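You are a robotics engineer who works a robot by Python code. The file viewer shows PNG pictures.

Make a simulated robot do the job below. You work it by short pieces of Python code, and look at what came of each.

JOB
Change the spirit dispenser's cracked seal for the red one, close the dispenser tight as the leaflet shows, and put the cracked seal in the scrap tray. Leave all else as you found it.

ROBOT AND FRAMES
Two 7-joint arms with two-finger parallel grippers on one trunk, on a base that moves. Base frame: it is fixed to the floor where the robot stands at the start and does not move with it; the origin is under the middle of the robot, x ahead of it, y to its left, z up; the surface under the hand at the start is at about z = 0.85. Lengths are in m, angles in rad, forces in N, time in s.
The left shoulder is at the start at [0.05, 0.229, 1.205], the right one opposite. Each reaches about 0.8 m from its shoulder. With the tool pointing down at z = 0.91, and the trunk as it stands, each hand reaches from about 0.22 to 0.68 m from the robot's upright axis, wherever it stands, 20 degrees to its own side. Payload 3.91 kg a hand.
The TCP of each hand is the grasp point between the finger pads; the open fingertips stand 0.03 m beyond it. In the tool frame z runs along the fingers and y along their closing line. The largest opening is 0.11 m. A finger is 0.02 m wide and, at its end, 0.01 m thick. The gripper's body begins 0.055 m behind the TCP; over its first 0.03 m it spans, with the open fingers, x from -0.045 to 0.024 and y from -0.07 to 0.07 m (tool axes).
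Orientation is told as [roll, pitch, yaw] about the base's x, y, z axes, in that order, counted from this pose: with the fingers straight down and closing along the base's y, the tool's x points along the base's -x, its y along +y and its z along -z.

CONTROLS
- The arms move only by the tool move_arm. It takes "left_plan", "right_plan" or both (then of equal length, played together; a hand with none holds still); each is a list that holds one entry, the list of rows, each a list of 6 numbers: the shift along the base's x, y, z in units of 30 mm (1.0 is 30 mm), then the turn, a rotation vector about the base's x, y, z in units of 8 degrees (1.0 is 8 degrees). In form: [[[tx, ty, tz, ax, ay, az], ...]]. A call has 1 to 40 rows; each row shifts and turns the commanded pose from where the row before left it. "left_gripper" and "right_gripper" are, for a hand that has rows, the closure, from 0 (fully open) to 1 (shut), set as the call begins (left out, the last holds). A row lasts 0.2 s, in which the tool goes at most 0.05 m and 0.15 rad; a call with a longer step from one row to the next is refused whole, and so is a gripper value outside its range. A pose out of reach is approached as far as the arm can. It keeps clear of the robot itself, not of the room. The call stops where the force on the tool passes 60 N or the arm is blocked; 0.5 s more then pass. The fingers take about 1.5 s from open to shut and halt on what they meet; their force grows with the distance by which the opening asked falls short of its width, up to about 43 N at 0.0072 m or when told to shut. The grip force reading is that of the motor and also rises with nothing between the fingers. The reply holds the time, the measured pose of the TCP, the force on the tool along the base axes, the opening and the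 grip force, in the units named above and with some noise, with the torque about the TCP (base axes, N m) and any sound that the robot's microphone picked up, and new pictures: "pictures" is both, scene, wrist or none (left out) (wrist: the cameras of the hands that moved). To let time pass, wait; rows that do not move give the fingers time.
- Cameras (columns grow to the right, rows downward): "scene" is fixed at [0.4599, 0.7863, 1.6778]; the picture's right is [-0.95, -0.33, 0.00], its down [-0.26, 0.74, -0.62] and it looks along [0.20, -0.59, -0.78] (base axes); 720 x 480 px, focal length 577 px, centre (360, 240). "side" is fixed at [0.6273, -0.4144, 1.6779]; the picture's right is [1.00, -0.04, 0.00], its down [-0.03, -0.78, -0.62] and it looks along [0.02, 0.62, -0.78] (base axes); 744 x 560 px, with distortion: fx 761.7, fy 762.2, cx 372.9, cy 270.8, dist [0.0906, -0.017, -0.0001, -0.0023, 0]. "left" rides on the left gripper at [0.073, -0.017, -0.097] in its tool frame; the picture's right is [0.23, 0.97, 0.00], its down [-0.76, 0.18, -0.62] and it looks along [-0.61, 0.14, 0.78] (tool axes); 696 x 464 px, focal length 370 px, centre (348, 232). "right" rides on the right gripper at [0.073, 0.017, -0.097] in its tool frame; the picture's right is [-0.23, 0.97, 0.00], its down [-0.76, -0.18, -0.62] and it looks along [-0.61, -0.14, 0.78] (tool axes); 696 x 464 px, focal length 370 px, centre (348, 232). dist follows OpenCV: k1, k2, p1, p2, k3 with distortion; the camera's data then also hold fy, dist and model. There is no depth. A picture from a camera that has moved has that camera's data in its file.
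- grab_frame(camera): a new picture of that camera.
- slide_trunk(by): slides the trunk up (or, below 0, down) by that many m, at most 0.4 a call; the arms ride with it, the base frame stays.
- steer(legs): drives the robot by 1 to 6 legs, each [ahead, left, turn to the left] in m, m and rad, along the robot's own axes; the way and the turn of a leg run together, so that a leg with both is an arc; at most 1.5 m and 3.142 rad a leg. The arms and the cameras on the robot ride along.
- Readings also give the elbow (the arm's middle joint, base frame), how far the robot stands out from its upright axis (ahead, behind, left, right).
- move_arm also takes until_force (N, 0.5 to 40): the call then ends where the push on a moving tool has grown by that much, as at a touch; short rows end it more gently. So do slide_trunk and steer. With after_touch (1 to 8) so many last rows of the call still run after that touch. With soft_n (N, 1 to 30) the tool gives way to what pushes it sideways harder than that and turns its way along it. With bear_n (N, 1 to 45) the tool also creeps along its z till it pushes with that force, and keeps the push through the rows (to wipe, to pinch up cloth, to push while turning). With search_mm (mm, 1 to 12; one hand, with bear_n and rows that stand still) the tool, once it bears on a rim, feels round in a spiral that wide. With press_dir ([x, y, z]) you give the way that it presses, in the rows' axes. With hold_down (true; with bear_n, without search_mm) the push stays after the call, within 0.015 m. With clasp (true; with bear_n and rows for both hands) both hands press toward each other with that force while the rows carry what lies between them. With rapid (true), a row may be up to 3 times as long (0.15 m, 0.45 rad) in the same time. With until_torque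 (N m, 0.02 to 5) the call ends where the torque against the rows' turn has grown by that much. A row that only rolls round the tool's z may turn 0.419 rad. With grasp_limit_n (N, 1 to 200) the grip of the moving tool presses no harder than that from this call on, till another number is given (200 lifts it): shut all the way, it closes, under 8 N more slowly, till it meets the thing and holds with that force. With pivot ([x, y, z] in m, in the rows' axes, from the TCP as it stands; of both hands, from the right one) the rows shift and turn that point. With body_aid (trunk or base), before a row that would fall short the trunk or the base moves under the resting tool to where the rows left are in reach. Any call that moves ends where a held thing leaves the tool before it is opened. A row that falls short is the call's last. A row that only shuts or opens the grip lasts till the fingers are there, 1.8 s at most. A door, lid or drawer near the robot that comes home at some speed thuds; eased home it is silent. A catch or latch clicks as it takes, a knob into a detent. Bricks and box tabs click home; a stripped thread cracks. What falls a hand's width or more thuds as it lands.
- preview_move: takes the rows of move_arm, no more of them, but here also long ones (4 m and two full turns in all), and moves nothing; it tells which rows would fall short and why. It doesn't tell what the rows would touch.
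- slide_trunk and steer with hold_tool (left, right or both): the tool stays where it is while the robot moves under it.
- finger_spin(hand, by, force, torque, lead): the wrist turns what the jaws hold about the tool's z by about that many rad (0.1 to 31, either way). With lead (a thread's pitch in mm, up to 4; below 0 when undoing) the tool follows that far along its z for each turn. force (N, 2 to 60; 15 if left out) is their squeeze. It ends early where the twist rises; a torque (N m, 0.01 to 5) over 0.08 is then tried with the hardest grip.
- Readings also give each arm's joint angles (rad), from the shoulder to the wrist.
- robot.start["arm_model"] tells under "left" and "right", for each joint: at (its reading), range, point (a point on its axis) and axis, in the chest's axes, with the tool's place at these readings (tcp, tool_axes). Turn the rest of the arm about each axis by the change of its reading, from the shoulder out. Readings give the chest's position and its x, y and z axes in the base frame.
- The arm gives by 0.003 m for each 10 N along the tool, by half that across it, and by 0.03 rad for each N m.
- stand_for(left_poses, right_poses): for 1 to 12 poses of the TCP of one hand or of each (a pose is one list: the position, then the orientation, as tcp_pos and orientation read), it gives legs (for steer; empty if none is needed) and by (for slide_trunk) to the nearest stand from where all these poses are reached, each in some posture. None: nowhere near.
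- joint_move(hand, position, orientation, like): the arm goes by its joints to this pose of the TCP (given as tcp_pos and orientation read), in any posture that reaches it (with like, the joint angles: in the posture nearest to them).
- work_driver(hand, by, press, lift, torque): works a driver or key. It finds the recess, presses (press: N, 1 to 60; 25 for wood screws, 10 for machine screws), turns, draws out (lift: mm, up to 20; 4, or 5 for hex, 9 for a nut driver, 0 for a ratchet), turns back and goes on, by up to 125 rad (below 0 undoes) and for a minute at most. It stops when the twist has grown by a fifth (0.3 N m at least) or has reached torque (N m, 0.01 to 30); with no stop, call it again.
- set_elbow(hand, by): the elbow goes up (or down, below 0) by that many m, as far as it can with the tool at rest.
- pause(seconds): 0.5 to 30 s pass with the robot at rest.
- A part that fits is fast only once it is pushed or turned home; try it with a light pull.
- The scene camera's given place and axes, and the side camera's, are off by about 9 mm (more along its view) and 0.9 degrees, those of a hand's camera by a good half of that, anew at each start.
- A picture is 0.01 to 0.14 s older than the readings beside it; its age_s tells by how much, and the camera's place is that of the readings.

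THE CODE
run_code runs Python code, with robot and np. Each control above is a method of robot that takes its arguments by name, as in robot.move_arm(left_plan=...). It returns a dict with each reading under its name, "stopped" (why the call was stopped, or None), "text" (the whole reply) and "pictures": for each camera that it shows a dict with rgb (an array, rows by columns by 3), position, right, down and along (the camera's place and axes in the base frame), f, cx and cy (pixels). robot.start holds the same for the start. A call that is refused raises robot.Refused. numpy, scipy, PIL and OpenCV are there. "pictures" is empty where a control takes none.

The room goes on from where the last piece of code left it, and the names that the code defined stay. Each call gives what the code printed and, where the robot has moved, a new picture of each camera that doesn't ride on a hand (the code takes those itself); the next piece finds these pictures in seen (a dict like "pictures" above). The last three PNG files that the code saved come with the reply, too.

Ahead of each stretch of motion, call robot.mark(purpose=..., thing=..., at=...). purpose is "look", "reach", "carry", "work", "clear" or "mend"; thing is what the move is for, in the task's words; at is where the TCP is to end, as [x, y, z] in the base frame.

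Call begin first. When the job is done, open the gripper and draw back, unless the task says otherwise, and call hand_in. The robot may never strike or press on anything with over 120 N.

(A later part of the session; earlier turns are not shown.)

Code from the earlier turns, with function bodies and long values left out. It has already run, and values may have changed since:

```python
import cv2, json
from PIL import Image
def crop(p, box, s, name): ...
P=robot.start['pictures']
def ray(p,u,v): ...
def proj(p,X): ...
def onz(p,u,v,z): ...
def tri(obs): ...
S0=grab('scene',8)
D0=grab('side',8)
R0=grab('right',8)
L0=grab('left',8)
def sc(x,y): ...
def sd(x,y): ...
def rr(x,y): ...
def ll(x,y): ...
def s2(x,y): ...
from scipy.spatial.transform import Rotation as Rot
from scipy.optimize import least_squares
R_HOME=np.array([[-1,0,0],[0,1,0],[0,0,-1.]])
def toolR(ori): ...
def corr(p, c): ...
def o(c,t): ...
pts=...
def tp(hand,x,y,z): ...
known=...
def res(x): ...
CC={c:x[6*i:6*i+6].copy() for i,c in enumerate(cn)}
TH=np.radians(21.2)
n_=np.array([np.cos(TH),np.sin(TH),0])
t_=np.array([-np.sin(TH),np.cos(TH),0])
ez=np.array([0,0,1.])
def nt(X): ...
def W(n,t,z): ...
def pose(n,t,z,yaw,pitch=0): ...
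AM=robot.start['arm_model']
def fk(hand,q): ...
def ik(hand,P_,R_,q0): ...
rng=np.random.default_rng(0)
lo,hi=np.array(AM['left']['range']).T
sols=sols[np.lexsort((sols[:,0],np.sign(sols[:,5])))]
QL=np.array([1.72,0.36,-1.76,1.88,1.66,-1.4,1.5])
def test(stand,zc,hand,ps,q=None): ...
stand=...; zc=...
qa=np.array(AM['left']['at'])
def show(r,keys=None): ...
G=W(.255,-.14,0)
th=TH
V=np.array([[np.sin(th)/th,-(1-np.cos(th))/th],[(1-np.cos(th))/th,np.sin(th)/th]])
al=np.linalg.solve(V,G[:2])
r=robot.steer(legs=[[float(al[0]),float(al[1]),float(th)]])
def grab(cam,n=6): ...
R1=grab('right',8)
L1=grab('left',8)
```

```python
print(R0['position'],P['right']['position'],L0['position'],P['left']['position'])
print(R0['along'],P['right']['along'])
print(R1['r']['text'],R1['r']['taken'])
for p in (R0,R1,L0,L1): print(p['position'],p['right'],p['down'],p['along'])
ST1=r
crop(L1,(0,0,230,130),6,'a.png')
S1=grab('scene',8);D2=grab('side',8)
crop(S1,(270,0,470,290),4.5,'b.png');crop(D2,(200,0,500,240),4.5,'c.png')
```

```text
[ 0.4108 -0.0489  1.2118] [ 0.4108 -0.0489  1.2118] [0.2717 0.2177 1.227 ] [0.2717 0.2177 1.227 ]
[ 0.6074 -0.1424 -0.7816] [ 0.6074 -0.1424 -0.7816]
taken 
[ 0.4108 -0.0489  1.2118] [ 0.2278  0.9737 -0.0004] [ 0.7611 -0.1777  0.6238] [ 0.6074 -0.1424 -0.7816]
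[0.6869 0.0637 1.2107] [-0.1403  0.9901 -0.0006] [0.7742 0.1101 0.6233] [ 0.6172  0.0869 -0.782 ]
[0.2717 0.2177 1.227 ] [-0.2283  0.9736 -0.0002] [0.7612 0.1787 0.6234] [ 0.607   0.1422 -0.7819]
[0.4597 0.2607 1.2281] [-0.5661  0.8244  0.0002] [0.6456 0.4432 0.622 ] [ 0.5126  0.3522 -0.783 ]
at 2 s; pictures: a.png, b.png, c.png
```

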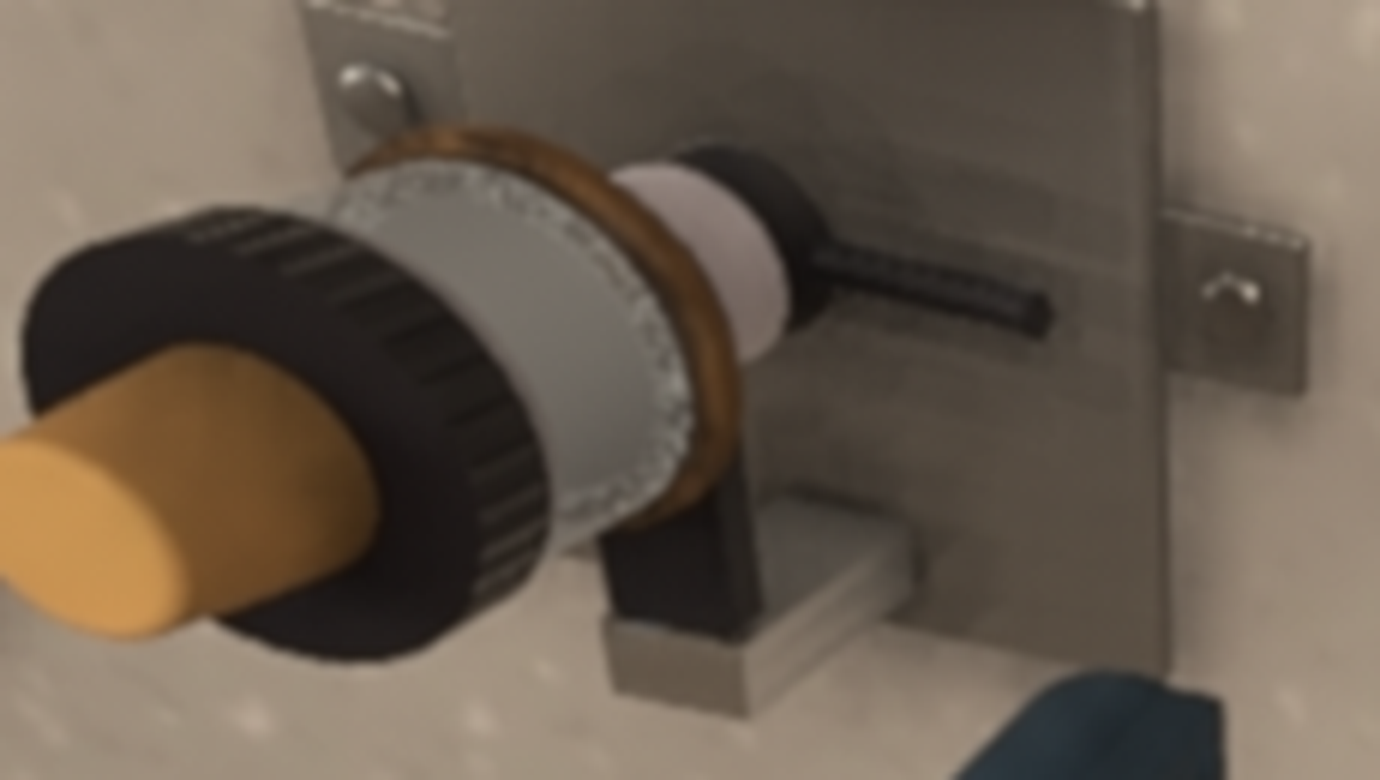

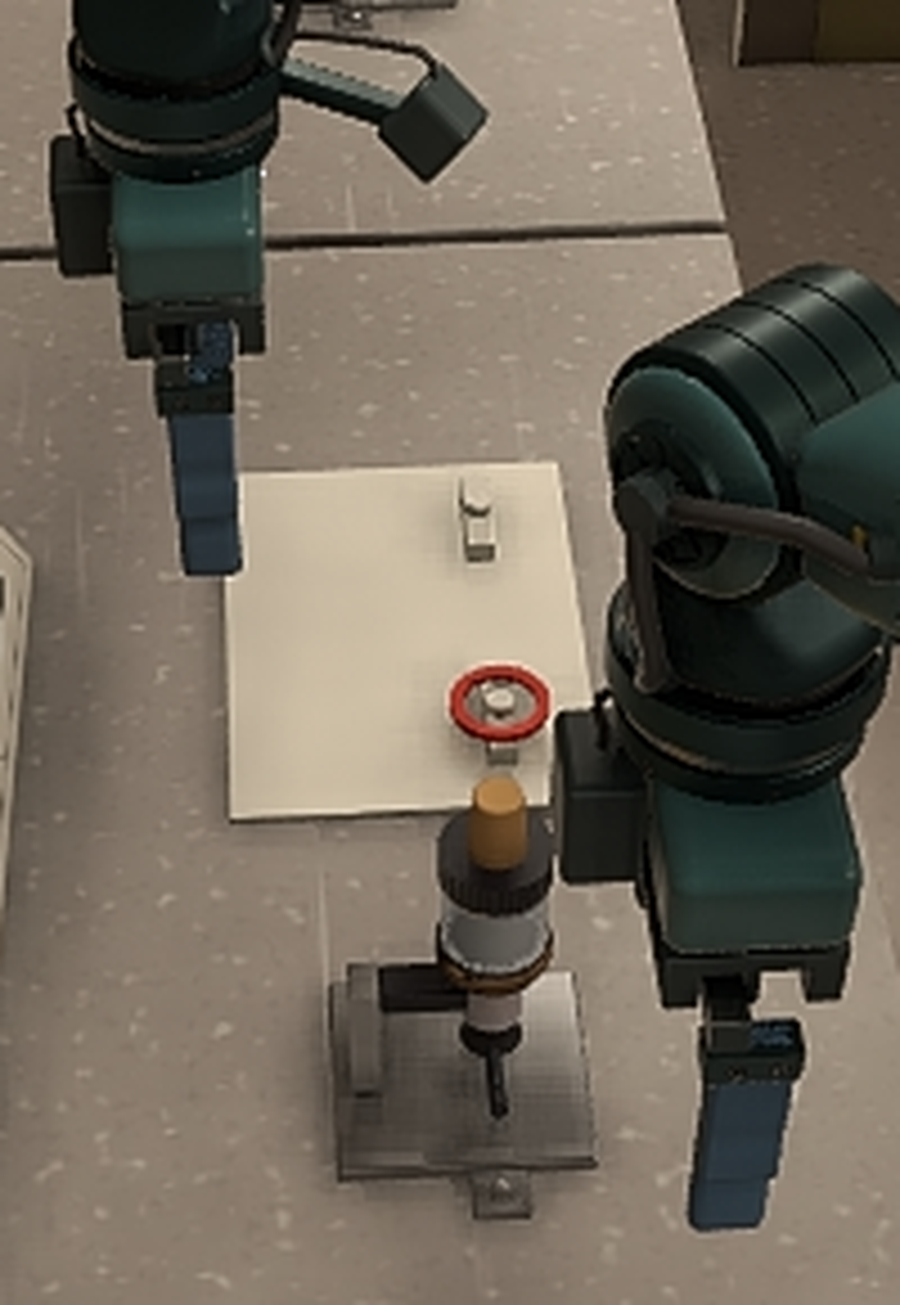

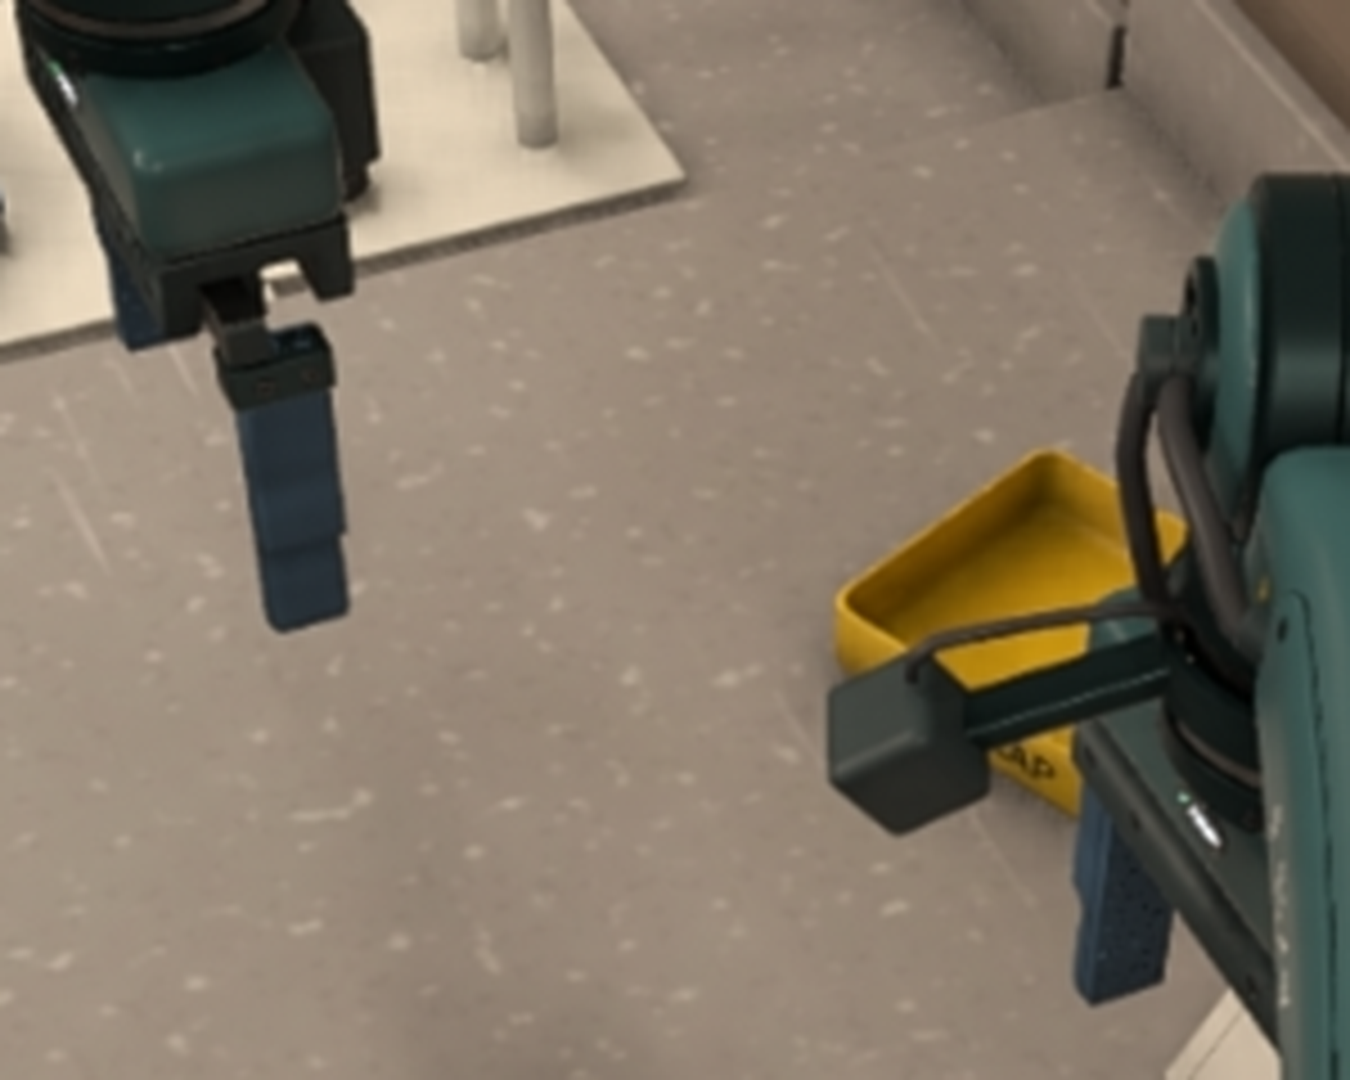

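```python
def Ryaw(deg,pit=0): return Rot.from_euler('z',TH+np.radians(deg)).as_matrix()@Rot.from_euler('y',np.radians(pit)).as_matrix()@R_HOME
CMD={'right':[np.array([0.7605,0.0738,1.1151]),toolR([0,0,0.3719])],'left':[np.array([0.5236,0.3030,1.1308]),toolR([0,0,0.3725])]}
LOG=[]
from scipy.interpolate import PchipInterpolator
def plan(hand,wps,v=0.035,w=0.13,n=None,smooth=True,cut=0.0):
    p0,R0_=CMD[hand]
    Ps=[p0]+[np.array(a,float) for a,b in wps]; Rs=[R0_]
    for a,b in wps: Rs.append(Rs[-1] if b is None else b)
    # dense polyline
    dp=[Ps[0]];dR=[Rs[0]]
    for i in range(1,len(Ps)):
        rv=Rot.from_matrix(Rs[i]@Rs[i-1].T).as_rotvec()
        L=max(np.linalg.norm(Ps[i]-Ps[i-1])/v,np.linalg.norm(rv)/w); m=max(2,int(L*40))
        for s in np.linspace(0,1,m+1)[1:]:
            dp.append(Ps[i-1]+(Ps[i]-Ps[i-1])*s); dR.append(Rot.from_rotvec(rv*s).as_matrix()@Rs[i-1])
    dp=np.array(dp)
    if cut>0:
        k=int(cut*40); q=dp.copy()
        for i in range(len(dp)):
            h=min(k,i,len(dp)-1-i); q[i]=dp[i-h:i+h+1].mean(0)
        dp=q
    dr=Rot.from_matrix(np.array(dR))
    c=np.concatenate([[0],np.cumsum(np.maximum(np.linalg.norm(np.diff(dp,axis=0),axis=1)/v,(dr[1:]*dr[:-1].inv()).magnitude()/w)+1e-9)])
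    N=n or max(1,int(np.ceil(c[-1]))+(2 if smooth and c[-1]>1 else 0))
    wt=np.ones(N)
    if smooth and N>=4: wt[0]=wt[-1]=.35; wt[1]=wt[-2]=.75
    elif smooth and N==3: wt[0]=wt[-1]=.6
    ss=np.cumsum(wt)/wt.sum()*c[-1]
    rows=[];pp=p0;RR=R0_
    for s in ss:
        f=np.interp(s,c,np.arange(len(c))); i=min(int(f),len(c)-2); a=f-i
        p=dp[i]*(1-a)+dp[i+1]*a
        R=Rot.from_rotvec((dr[i+1]*dr[i].inv()).as_rotvec()*a).as_matrix()@dR[i]
        rows.append([float(z) for z in list((p-pp)/0.03)+list(Rot.from_matrix(R@RR.T).as_rotvec()/np.radians(8))]); pp=p;RR=R
    return rows,(pp,RR)
def brief(r,hands):
    s='t=%.1f stopped=%s'%(r['time_s'],r['stopped'])
    for h in hands:
        o=np.array(r[h+'_orientation'])
        s+='\n %s nt=%s cmd=%s rp=%s yaw=%.1f F(nt)=%s T=%s w=%.4f gf=%.1f q=%s'%(h,nt(np.array(r[h+'_tcp_pos'])),nt(CMD[h][0]),o[:2],np.degrees(o[2]-TH),np.round(nt(np.array(r[h+'_force'])),1),r[h+'_wrist_torque'],r[h+'_grip_width'],r[h+'_grip_force'],r[h+'_joint angles'])
    known=('time_s','left_','right_','trunk travel','robot x','stands out','chest')
    ex=[l for l in r['text'].split('\n') if not l.startswith(known) or 'mean' in l]
    s+='\n chest %s'%r['chest position']
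    print(s+('\n '+'\n '.join(ex) if ex else ''))
def clo(wd): return float(np.clip(1-wd/0.11,0,1))
def go(hand,wps,width=None,still=0,pre=0,pk={},**kw):
    rows,end=plan(hand,wps,**pk) if wps else ([],CMD[hand])
    rows=[[0.]*6]*pre+rows+[[0.]*6]*still
    a={hand+'_plan':[rows]}
    if width is not None: a[hand+'_gripper']=clo(width)
    r=robot.move_arm(**a,**kw)
    if not r['stopped']: CMD[hand]=[end[0],end[1]]
    else: CMD[hand]=[np.array(r[hand+'_tcp_pos']),end[1]]
    LOG.append((hand,CMD[hand][0].copy(),CMD[hand][1].copy(),{k:v for k,v in r.items() if k!='pictures'}))
    brief(r,[hand]); return r
def view(hand,n=6):
    p=grab(hand,n); p['cmd']=(CMD[hand][0].copy(),CMD[hand][1].copy()); return p
R1['cmd']=tuple(CMD['right']);L1['cmd']=tuple(CMD['left'])
tgt=W(.633,-.0954,1.075)
robot.mark(purpose='reach',thing="spirit dispenser's cap",at=list(W(.635,-.0954,1.003)))
r=go('right',[(tgt,Ryaw(0))],width=0.07)
R2=view('right',8);crop(R2,(0,0,696,464),2,'a.png')
```

```text
t=4.1 stopped=None
 right nt=[ 0.6319 -0.0958  1.0764] cmd=[ 0.633  -0.0954  1.075 ] rp=[-0.001 -0.001] yaw=0.1 F(nt)=[-1.  -0.3 -0.3] T=[-0.01, 0.0, -0.01] w=0.0699 gf=0.0 q=[1.637, 0.138, -1.442, 1.698, -1.489, 1.7, -1.571]
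 chest [0.2878, -0.0398, 1.2032]
 right joints allow a turn about the tool's z of: [5.411, -1.396]
at 4 s; pictures: scene, side, a.png
```

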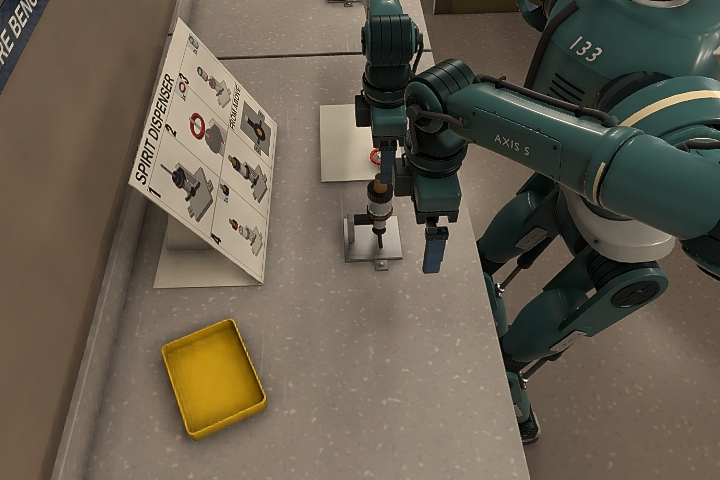

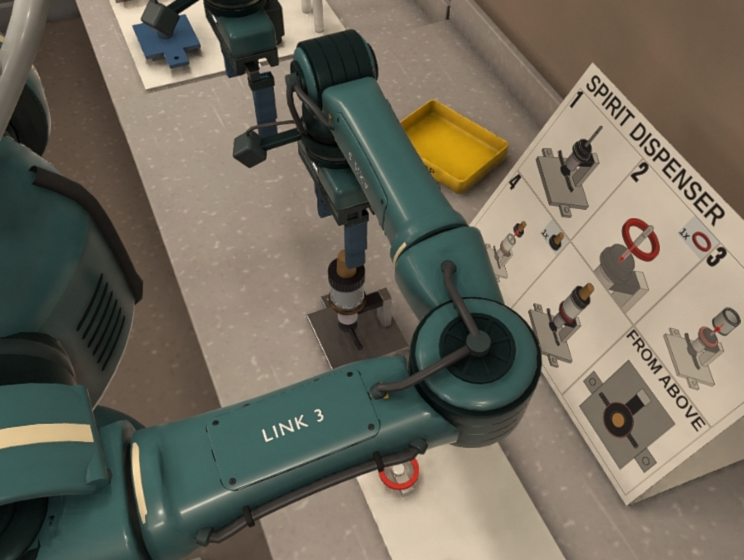

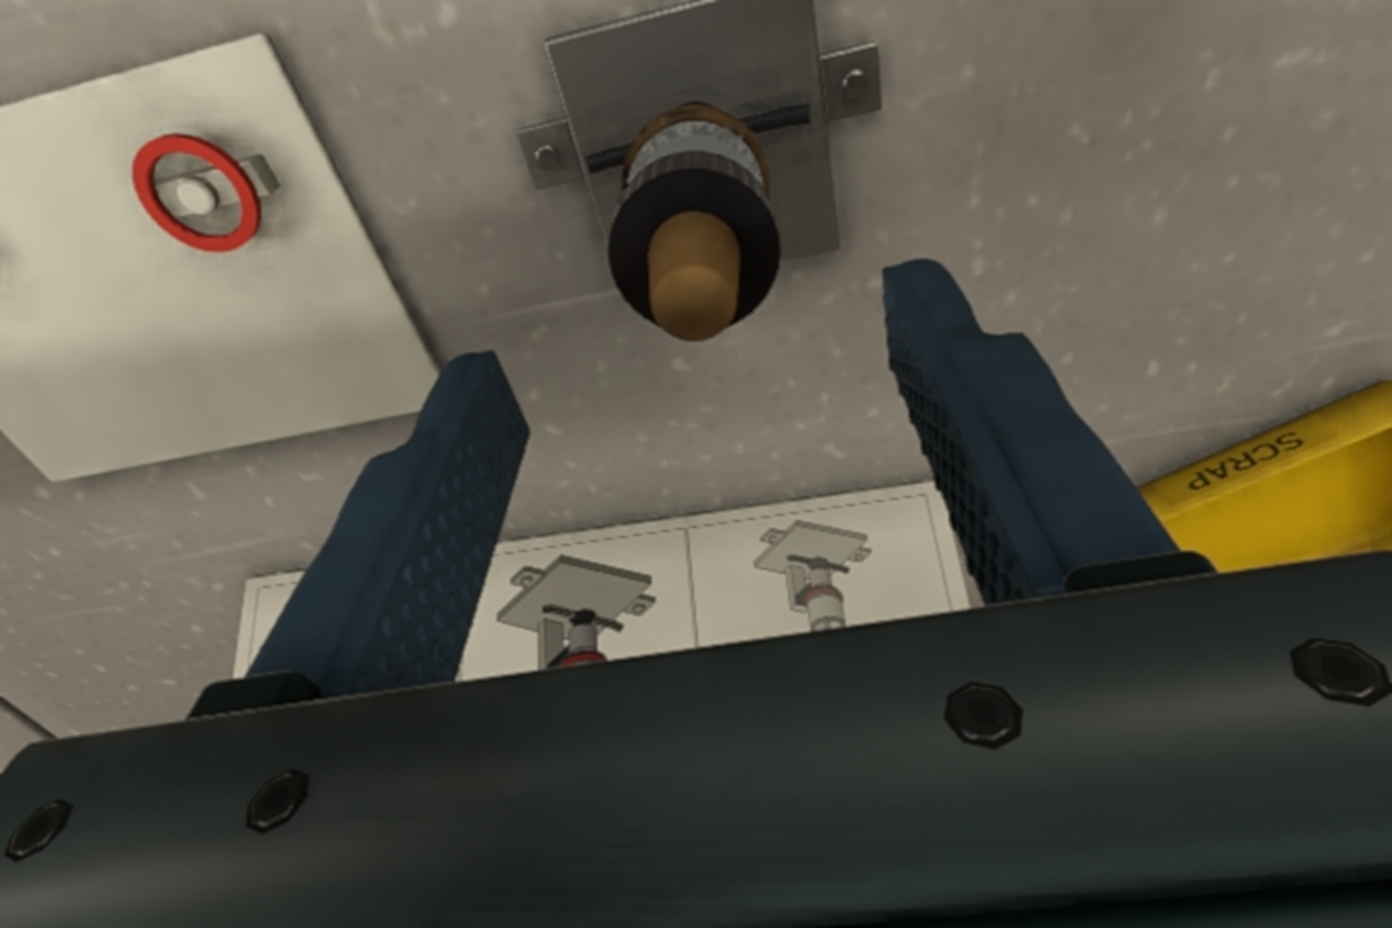

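```python
L2=view('left',8);S2=grab('scene',8);D3=grab('side',8)
def gridcrop(p,box,s,name=None,gam=1.0,step=10,marks=None,curves=None):
    a=p['rgb'] if isinstance(p,dict) else p
    a=(255*(a/255.)**gam).astype(np.uint8)
    x0,y0,x1,y1=box
    M=np.float32([[s,0,-x0*s],[0,s,-y0*s]])
    im=cv2.warpAffine(a,M,(int((x1-x0)*s),int((y1-y0)*s)),flags=cv2.INTER_CUBIC)
    if step:
        for u in range(int(np.ceil(x0/step))*step,int(x1),step):
            X=int((u-x0)*s); cv2.line(im,(X,0),(X,8),(0,255,0),1); cv2.putText(im,str(u),(X+2,20),0,.4,(0,255,0),1)
        for v in range(int(np.ceil(y0/step))*step,int(y1),step):
            Y=int((v-y0)*s); cv2.line(im,(0,Y),(8,Y),(0,255,0),1); cv2.putText(im,str(v),(10,Y+4),0,.4,(0,255,0),1)
    for m in (marks if marks is not None else []):
        cv2.drawMarker(im,(int(round((m[0]-x0)*s)),int(round((m[1]-y0)*s))),(0,255,255),cv2.MARKER_CROSS,9,1)
    for c in (curves or []):
        for q in c: cv2.circle(im,(int(round((q[0]-x0)*s)),int(round((q[1]-y0)*s))),1,(0,255,255),-1)
    if name: Image.fromarray(im).save(name)
    return im
def mosaic(ims,cols,name):
    h=max(i.shape[0] for i in ims);w=max(i.shape[1] for i in ims);rows=(len(ims)+cols-1)//cols
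    M=np.zeros((h*rows,w*cols,3),np.uint8)
    for k,i in enumerate(ims): M[k//cols*h:k//cols*h+i.shape[0],k%cols*w:k%cols*w+i.shape[1]]=i
    Image.fromarray(M).save(name)
bx=[(R0,160,170),(R0,480,110),(R2,210,160),(R2,425,120),(L1,150,100),(L1,450,160)]
mosaic([gridcrop(p,(a,b,a+70,b+80),7,gam=.6) for p,a,b in bx],3,'a.png')
gridcrop(R2,(250,0,450,180),7,'b.png',gam=.6)
crop(L2,(0,0,348,232),4,'c.png')
```

```text
at 4 s; pictures: a.png, b.png, c.png
```

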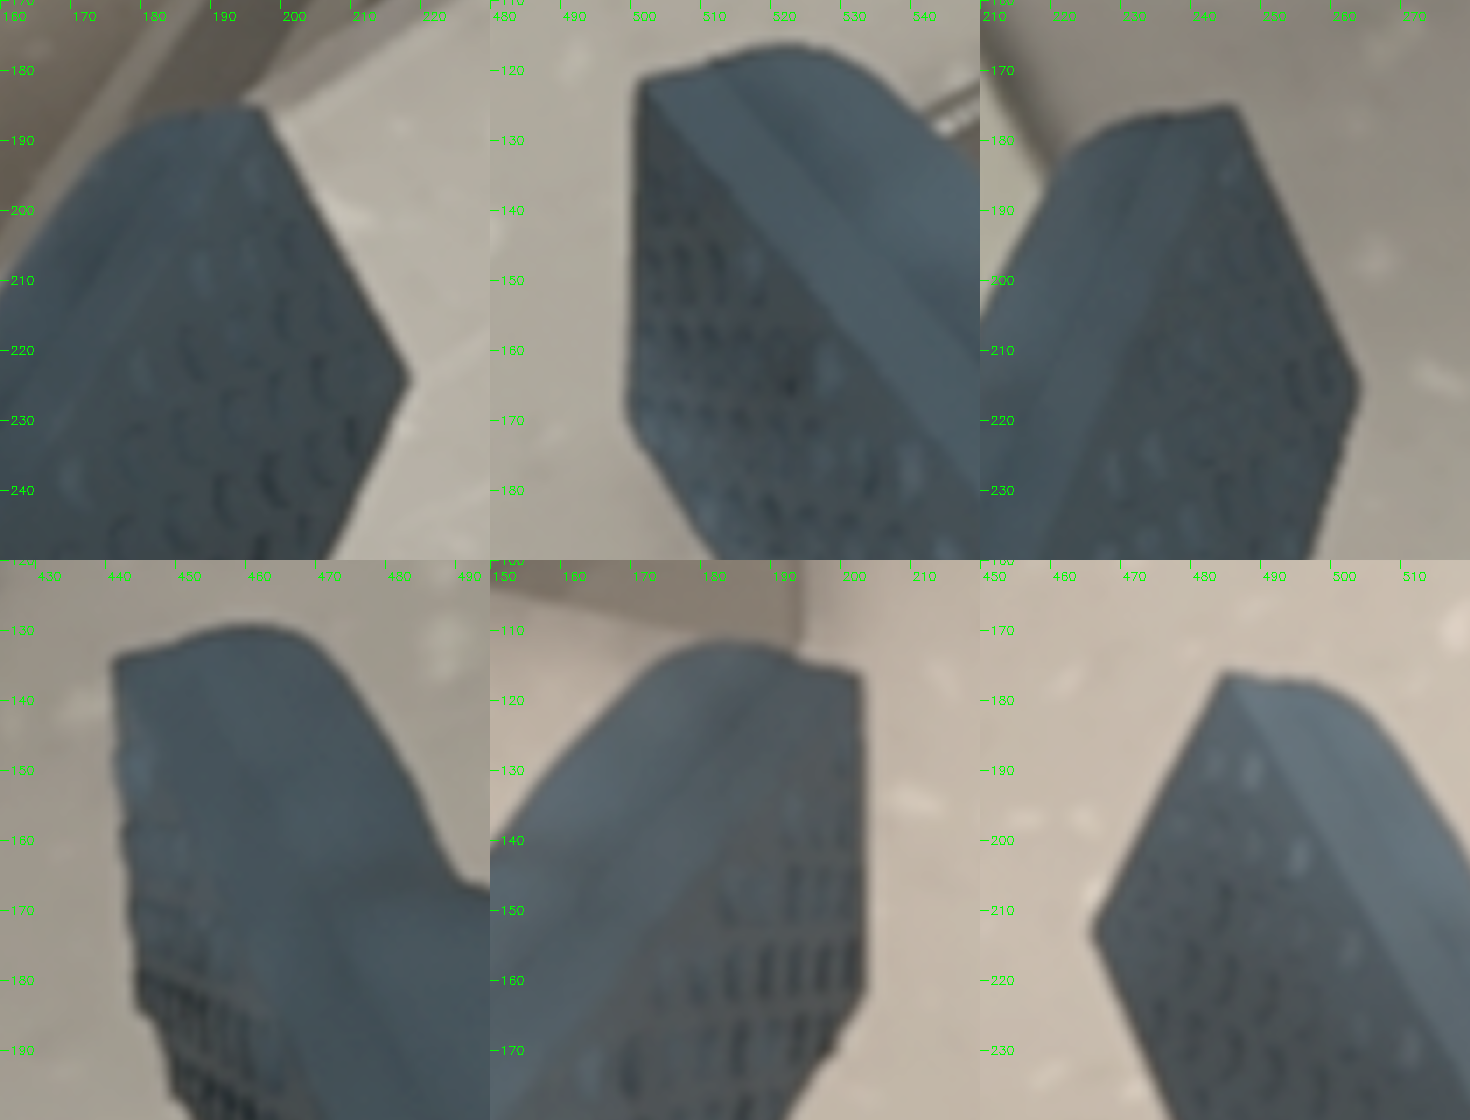

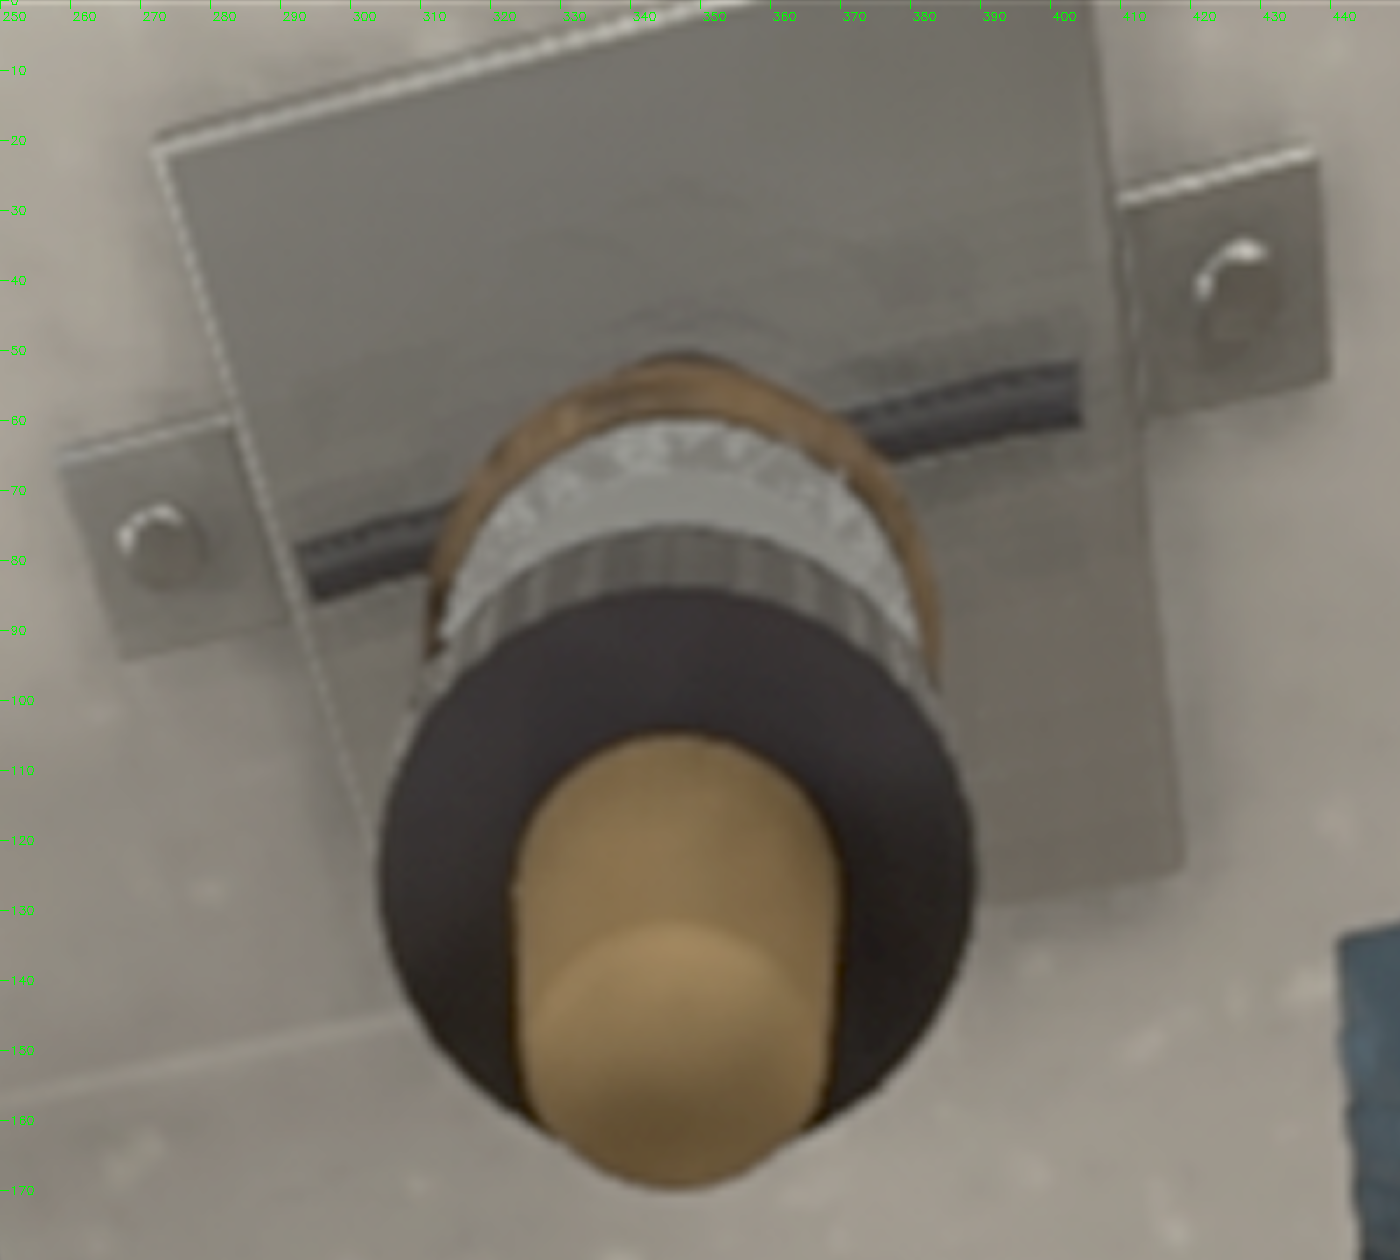

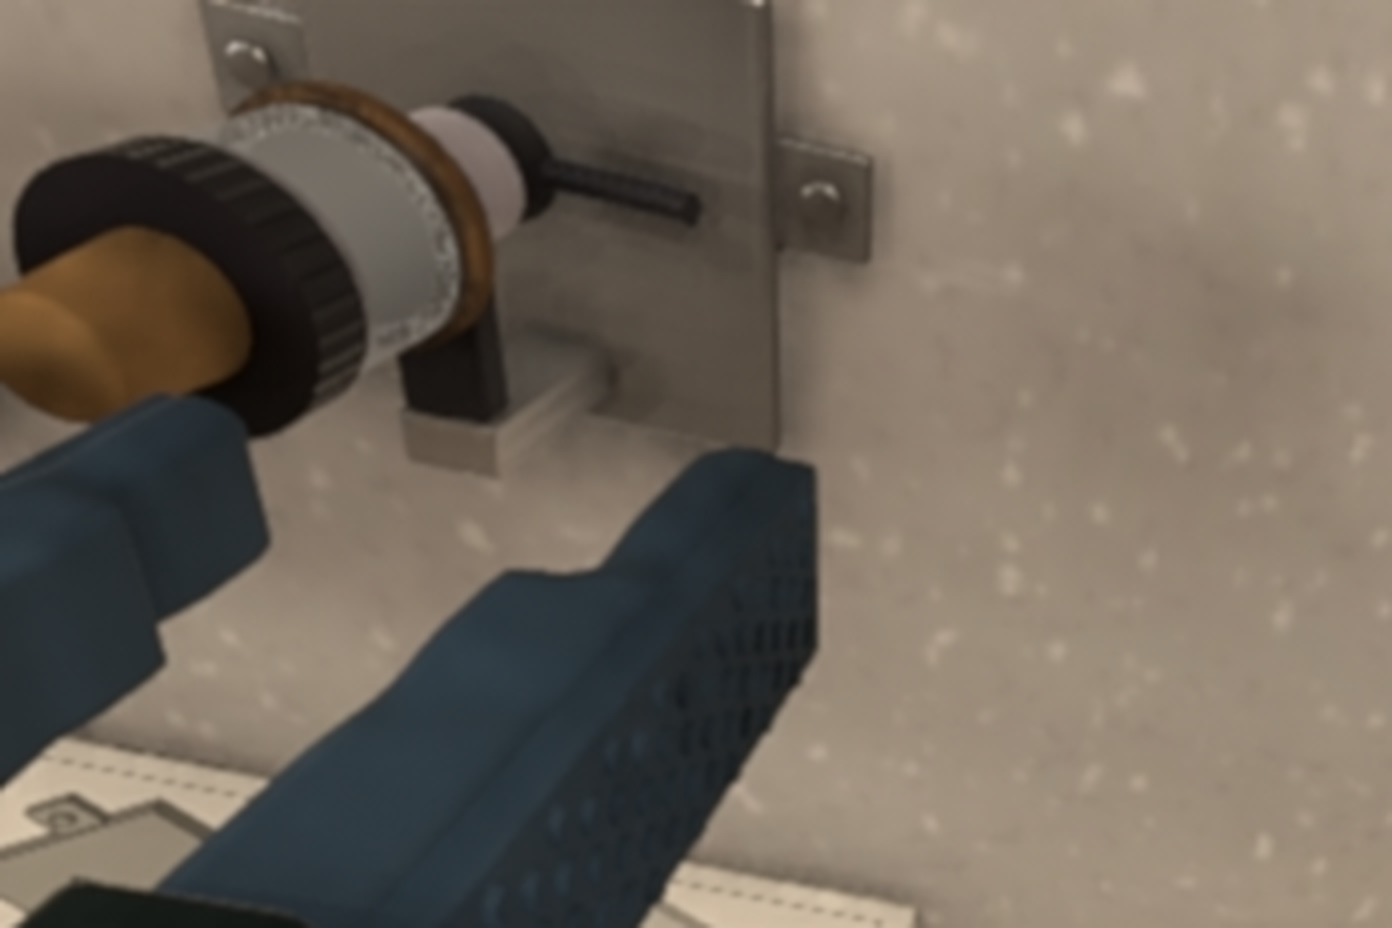

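```python
def camM(p):
    M=np.stack([p['right'],p['down'],p['along']],1);U,_,Vt=np.linalg.svd(M);return U@Vt
MP={'R':np.array([.073,.017,-.097]),'L':np.array([.073,-.017,-.097])}
MR={'R':np.array(AM['right']['tool_axes']).T.T@camM(R0),'L':np.array(AM['left']['tool_axes']).T.T@camM(L0)}
# nominal mount rotation: looks at the TCP, symmetrical
def nomR(sg):
    al=np.array([-0.6072,-0.1423*sg,0.7817]);al/=np.linalg.norm(al)
    rt=np.array([-0.228*sg,0.9737,0]);rt-=al*(rt@al);rt/=np.linalg.norm(rt)
    return np.stack([rt,np.cross(al,rt),al],1)
MR={'R':nomR(1),'L':nomR(-1)}
print(MR['R'],R_HOME.T@camM(R0))
R0['cmd']=(np.array([0.4825,-0.0663,1.1148]),R_HOME);L0['cmd']=(np.array([0.345,0.2338,1.1304]),R_HOME)
VW={'S':(S0,'S'),'D':(D0,'D'),'R0':(R0,'R'),'R1':(R1,'R'),'R2':(R2,'R'),'L0':(L0,'L'),'L1':(L1,'L')}
DV={}
def toolof(p,c): return p['cmd'][0], camM(p)@MR[c].T
def calcam(p,c,cc=None,dv=None):
    cc=CC[c] if cc is None else cc
    if c in 'SD': return corr(p,cc)
    t,R=toolof(p,c)
    if dv is not None: t=t+dv[:3]; R=Rot.from_rotvec(dv[3:]).as_matrix()@R
    q=dict(p);q['position']=t+R@MP[c];q['right'],q['down'],q['along']=(R@MR[c]).T
    return corr(q,cc)
def cam(k): return calcam(*VW[k],dv=DV.get(k))
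for k,(p,c) in VW.items():
    if c in 'RL': print(k,(p['position']-calcam(p,c,np.zeros(6))['position'])*1000)
ZT=0.851
gn=np.arange(.46,1.0,.001);gt=np.arange(-.6,.6,.001)
GN,GT=np.meshgrid(gn,gt,indexing='ij')
def warp(k):
    q=cam(k);X=GN.reshape(-1,1)*n_+GT.reshape(-1,1)*t_+ZT*ez
    uv=proj(q,X).reshape(GN.shape+(2,)).astype(np.float32)
    front=((X-q['position'])@q['along']>0.05).reshape(GN.shape)
    rgb=cv2.remap(q['rgb'],uv[...,0],uv[...,1],cv2.INTER_CUBIC).astype(np.float32)
    g=rgb.mean(2);h,w=q['rgb'].shape[:2]
    ok=front&(uv[...,0]>2)&(uv[...,1]>2)&(uv[...,0]<w-3)&(uv[...,1]<h-3)
    hp=cv2.GaussianBlur(g,(0,0),1.3)-cv2.GaussianBlur(g,(0,0),5)
    hp/=cv2.GaussianBlur(g,(0,0),5)+5
    ok&=(cv2.GaussianBlur(hp,(0,0),1)>-0.045)&(g>70)&(rgb[...,0]>rgb[...,2])
    return hp,ok
def matches(keys,pairs=None,sr=6,h=18):
    Wp={k:warp(k) for k in keys};out=[]
    for a,b in (pairs or [(a,b) for i,a in enumerate(keys) for b in keys[i+1:]]):
        (A,oa),(B,ob)=Wp[a],Wp[b];ca,cb=cam(a),cam(b);m=[]
        for i in range(h+sr,len(gn)-h-sr-1,24):
            for j in range(h+sr,len(gt)-h-sr-1,24):
                if not(oa[i-h:i+h+1,j-h:j+h+1].all() and ob[i-h:i+h+1,j-h:j+h+1].all()): continue
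                c=cv2.matchTemplate(B[i-h-sr:i+h+sr+1,j-h-sr:j+h+sr+1],A[i-h:i+h+1,j-h:j+h+1],cv2.TM_CCOEFF_NORMED)
                y,x_=np.unravel_index(c.argmax(),c.shape)
                if c.max()<.8 or min(y,x_)==0 or max(y,x_)==2*sr: continue
                if max(c[y-1,x_]+c[y+1,x_],c[y,x_-1]+c[y,x_+1])/2>c.max()-0.015: continue
                dy=y-sr+.5*(c[y-1,x_]-c[y+1,x_])/(c[y-1,x_]-2*c[y,x_]+c[y+1,x_]);dx=x_-sr+.5*(c[y,x_-1]-c[y,x_+1])/(c[y,x_-1]-2*c[y,x_]+c[y,x_+1])
                m.append(np.concatenate([proj(ca,W(gn[i],gt[j],ZT))[0],proj(cb,W(gn[i]+dy*.001,gt[j]+dx*.001,ZT))[0]]))
        if len(m)>2: out.append((a,b,np.array(m)))
    return out
def rays(p,uv):
    if 'dist' in p:
        K=np.array([[p['f'],0,p['cx']],[0,p.get('fy',p['f']),p['cy']],[0,0,1]])
        xy=cv2.undistortPoints(np.ascontiguousarray(uv[:,None,:],dtype=float),K,np.array(p['dist']))[:,0]
    else: xy=(uv-[p['cx'],p['cy']])/p['f']
    return p['along']+xy[:,:1]*p['right']+xy[:,1:]*p['down']
def onzs(p,uv,z):
    d=rays(p,np.atleast_2d(np.array(uv,float)));return p['position']+d*((z-p['position'][2])/d[:,2])[:,None]
# finger corners: cam, width, sx, sy, u, v
FC=[('R',.11,1,-1,160+261/7,170+106/7),('R',.11,-1,-1,160+412/7,170+380/7),('R',.11,1,1,480+(637-490)/7,110+78/7),('R',.11,-1,1,480+(625-490)/7,110+412/7),
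    ('R',.07,1,-1,210+(1236-980)/7,160+104/7),('R',.07,-1,-1,210+(1362-980)/7,160+381/7),('R',.07,1,1,425+111/7,120+(660-560)/7),
    ('L',.11,1,-1,150+(863-490)/7,100+(674-560)/7),('L',.11,-1,-1,150+(867-490)/7,100+(997-560)/7),('L',.11,1,1,450+(1224-980)/7,160+(671-560)/7),('L',.11,-1,1,450+(1089-980)/7,160+(932-560)/7)]
PT={n:[({'R':'R0','L':'L0'}.get(c,c),u,v) for c,u,v in ob] for n,ob in pts.items() if not n.startswith('lf') and n not in('red','bolt1')}
def g7(x,y): return ('R2',250+x/7,y/7)
PT['pl2'].append(g7(155,152));PT['cork']+= [g7(676,1055),('L1',55/6-.5,538/6-.5)]
PT['mat1'].append(('R2',262/2-.5,33/2-.5));PT['mat2'].append(('R1',609/2-.5,120/2-.5))
PT['pl4']=[g7(1183,868),('L1',1168/6-.5,672/6-.5),('S',*sc(248,1183)[1:])]
PT['post'].append(('L1',680/6-.5,668/6-.5))
FG=np.array([.01,0,.03])
def BA(MT,extra=None,verbose=True):
    global ZT,FG
    hv=[k for k in VW if VW[k][1] in 'RL'];pn=list(PT)
    def un(x):
        cc={c:x[6*i:6*i+6] for i,c in enumerate('SDRL')};k=24
        dv={h:x[k+6*i:k+6*i+6] for i,h in enumerate(hv)};k+=6*len(hv)
        return cc,dv,x[k],x[k+1:k+4],x[k+4:].reshape(-1,3)
    def res(x):
        cc,dv,zt,fg,X=un(x);r=[]
        cs={k:calcam(p,c,cc[c],dv.get(k)) for k,(p,c) in VW.items()}
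        for c in 'SDRL': r.append(cc[c]/((1 if c in 'SD' else .55)*np.array([.005,.005,.008,.009,.009,.009])))
        for h in hv: r.append(dv[h]/np.array([.0006]*3+[.0008]*3))
        r.append((fg-[.01,0,.03])/np.array([.0007,.0005,.0005]))
        for c,w,sx,sy,u,v in FC:
            q=dict(position=MP[c],right=MR[c][:,0],down=MR[c][:,1],along=MR[c][:,2],f=R0['f'],cx=348,cy=232)
            r.append((proj(corr(q,cc[c]),[sx*fg[0],sy*(w/2+fg[1]),fg[2]])[0]-[u,v])/.5)
        for j,n in enumerate(pn):
            for k,u,v in PT[n]: r.append((proj(cs[k],X[j])[0]-[u,v])/1.0)
        for c,u,v,Xk in known: r.append((proj(cs[c],Xk)[0]-[u,v])/2)
        for a,b,m in MT:
            r.append(((onzs(cs[a],m[:,:2],zt)-onzs(cs[b],m[:,2:],zt))[:,:2]/(.0004*max(1,np.sqrt(len(m)/15)))).ravel())
        return np.concatenate(r)
    x0=np.concatenate([CC[c] for c in 'SDRL']+[DV.get(h,np.zeros(6)) for h in hv]+[[ZT],FG]+[tri([(cam(k),u,v) for k,u,v in PT[n]])[0] for n in pn])
    s=least_squares(res,x0,loss='soft_l1',f_scale=2,x_scale=.001)
    cc,dv,zt,fg,X=un(s.x);CC.update(cc);DV.update(dv);ZT=zt;FG=fg
    if verbose:
        for c in cc: print(c,cc[c])
        for h in dv: print(h,dv[h]*1000)
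        print('zt',zt,'fg',fg,'rms',np.sqrt((s.fun**2).mean()))
        k=24+6*len(hv)+3;print('finger res',np.round(s.fun[k:k+2*len(FC)]*.5,1))
        for j,n in enumerate(pn): print(n,nt(X[j]))
    return s
s=BA([],verbose=False)
for it in range(2):
    MT=matches(list(VW),sr=7); print([(a,b,len(m)) for a,b,m in MT]); s=BA(MT,verbose=it==1)
```

```text
[[-0.2281 -0.7611 -0.6072]
 [ 0.9736 -0.1782 -0.1423]
 [ 0.0001 -0.6237  0.7817]] [[-0.2278 -0.7611 -0.6074]
 [ 0.9737 -0.1777 -0.1424]
 [ 0.0004 -0.6238  0.7816]]
R0 [1.3183 0.3868 0.0161]
R1 [ 0.5615  0.4512 -1.4348]
R2 [-0.9372  0.5827  0.9226]
L0 [-0.3269  0.8849 -0.4229]
L1 [-2.236  -0.0596  0.1388]
[('S', 'R1', 20), ('S', 'R2', 10), ('D', 'R0', 12), ('D', 'R1', 28), ('D', 'R2', 28), ('D', 'L1', 36), ('R1', 'R2', 41), ('R2', 'L1', 4)]
[('S', 'D', 250), ('S', 'R0', 68), ('S', 'R1', 58), ('S', 'R2', 63), ('S', 'L0', 116), ('S', 'L1', 133), ('D', 'R0', 49), ('D', 'R1', 42), ('D', 'R2', 53), ('D', 'L0', 135), ('D', 'L1', 170), ('R0', 'R1', 7), ('R0', 'R2', 7), ('R0', 'L0', 6), ('R0', 'L1', 3), ('R1', 'R2', 38), ('R1', 'L1', 13), ('R2', 'L0', 13), ('R2', 'L1', 33), ('L0', 'L1', 83)]
S [ 0.0046 -0.0097 -0.0069 -0.0018  0.0108  0.022 ]
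D [ 0.0028 -0.0006 -0.0018 -0.0003  0.0108 -0.0002]
R [ 0.0012  0.0003  0.0078  0.0035 -0.0013 -0.004 ]
L [ 0.001   0.0049 -0.0027  0.0016 -0.0036  0.0038]
R0 [ 0.1604  0.1482 -0.0571 -0.0328  0.1129  0.0266]
R1 [ 0.0845 -0.2515 -0.7153  0.0567  0.1699  1.0037]
R2 [-0.7062  0.0133  1.049  -0.2509 -0.1793 -0.759 ]
L0 [ 0.1047  0.1737  0.1739 -0.2295  0.3214 -0.1749]
L1 [-0.0347  0.0101 -0.1512  0.2157 -0.2205  0.1625]
zt 0.8485512231518463 fg [0.0094 0.0008 0.03  ] rms 0.20749175858208993
finger res [ 0.  -0.   0.1 -0.6 -0.3  0.1  0.2  0.8 -0.1 -0.1  0.2  0.5 -0.1 -0.5
 -0.1  0.3  0.  -0.6  0.   0.4  0.1 -0.1]
cork [ 0.6362 -0.0965  1.0158]
mat1 [ 0.5719 -0.2468  0.8538]
mat2 [ 0.7406 -0.2482  0.8524]
mat3 [ 0.5708 -0.4842  0.8539]
pl1 [ 0.5983 -0.0479  0.8533]
pl2 [ 0.5984 -0.1451  0.8544]
pl3 [ 0.7005 -0.1462  0.8561]
post [ 0.6879 -0.0965  0.9141]
pl4 [ 0.7005 -0.0475  0.8558]
at 4 s; pictures: none, as the robot has not moved
```

```python
from scipy.ndimage import map_coordinates, gaussian_filter
def circ(c,r,z,a=None):
    a=np.linspace(0,2*np.pi,73) if a is None else a
    return c[0]*n_+c[1]*t_+z*ez+r*(np.cos(a)[:,None]*n_+np.sin(a)[:,None]*t_)
def r7(l): return np.array([[250+x/7,y/7] for x,y in l])
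def l6(l): return np.array([[x/6-.5,y/6-.5] for x,y in l])
E={'captop':{'R2':r7([(380,880),(400,755),(470,660),(560,608),(676,586),(790,608),(880,660),(950,755),(975,880),(945,1000),(880,1085),(470,1085),(410,1000)]),
  'L1':l6([(25,350),(60,265),(180,238),(470,520),(465,600),(400,655),(330,658),(250,635)])},
 'capbot':{'R2':r7([(676,524),(560,550),(790,550)]),'L1':l6([(240,207),(330,228),(430,290),(510,385),(550,490),(535,565)])},
 'corkbase':{'R2':r7([(676,733),(580,770),(772,770),(530,830),(822,830)]),'L1':l6([(190,345),(270,360),(340,420),(378,495),(360,555)])},
 'corktop':{'R2':r7([(676,1190),(600,1165),(752,1165),(540,1120),(812,1120),(676,922)]),'L1':l6([(30,437),(120,475),(185,570),(130,637),(50,617)])},
 'glassbot':{'R2':r7([(676,419),(560,447),(790,447),(480,540),(880,540)]),'L1':l6([(440,160),(540,185),(630,255),(685,350),(693,440),(660,495)])},
 'seal':{'R2':r7([(560,390),(790,390),(470,490),(880,480),(428,600),(940,640)]),'L1':l6([(460,126),(560,148),(660,225),(725,320),(742,410),(715,485)])}}
def fitcirc(E,camf=cam,x0=None):
    ks=list(E);cs={k:camf(k) for e in E.values() for k in e}
    def res(x):
        r=[]
        for i,nm in enumerate(ks):
            for k,uv in E[nm].items():
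                X=onzs(cs[k],uv,x[3+2*i]);r.append((np.hypot(X@n_-x[0],X@t_-x[1])-x[2+2*i])*1000)
        return np.concatenate(r)
    s=least_squares(res,x0 or [.636,-.096]+[.02,.97]*len(ks),loss='soft_l1',f_scale=.4,x_scale=.001)
    print('centre',s.x[:2],'rms mm',np.sqrt((s.fun**2).mean()))
    for i,nm in enumerate(ks): print(nm,'dia %.4f z %.4f'%(2*s.x[2+2*i],s.x[3+2*i]))
    return s.x
cx_=fitcirc(E)
cv=lambda k:[proj(cam(k),circ(cx_[:2],cx_[2+2*i],cx_[3+2*i])) for i in range(len(E))]
mosaic([gridcrop(R2,(290,40,410,180),6,gam=.6,curves=cv('R2')),gridcrop(L1,(0,0,140,140),6,gam=.6,curves=cv('L1')),gridcrop(D0,(310,240,390,335),9,gam=.6,curves=cv('D')),gridcrop(S0,(345,165,415,245),10,gam=.6,curves=cv('S'))],2,'a.png')
```

```text
centre [ 0.6372 -0.0965] rms mm 0.2654703542166509
captop dia 0.0430 z 0.9872
capbot dia 0.0434 z 0.9738
corkbase dia 0.0227 z 0.9868
corktop dia 0.0190 z 1.0140
glassbot dia 0.0403 z 0.9370
seal dia 0.0456 z 0.9310
at 4 s; pictures: a.png
```

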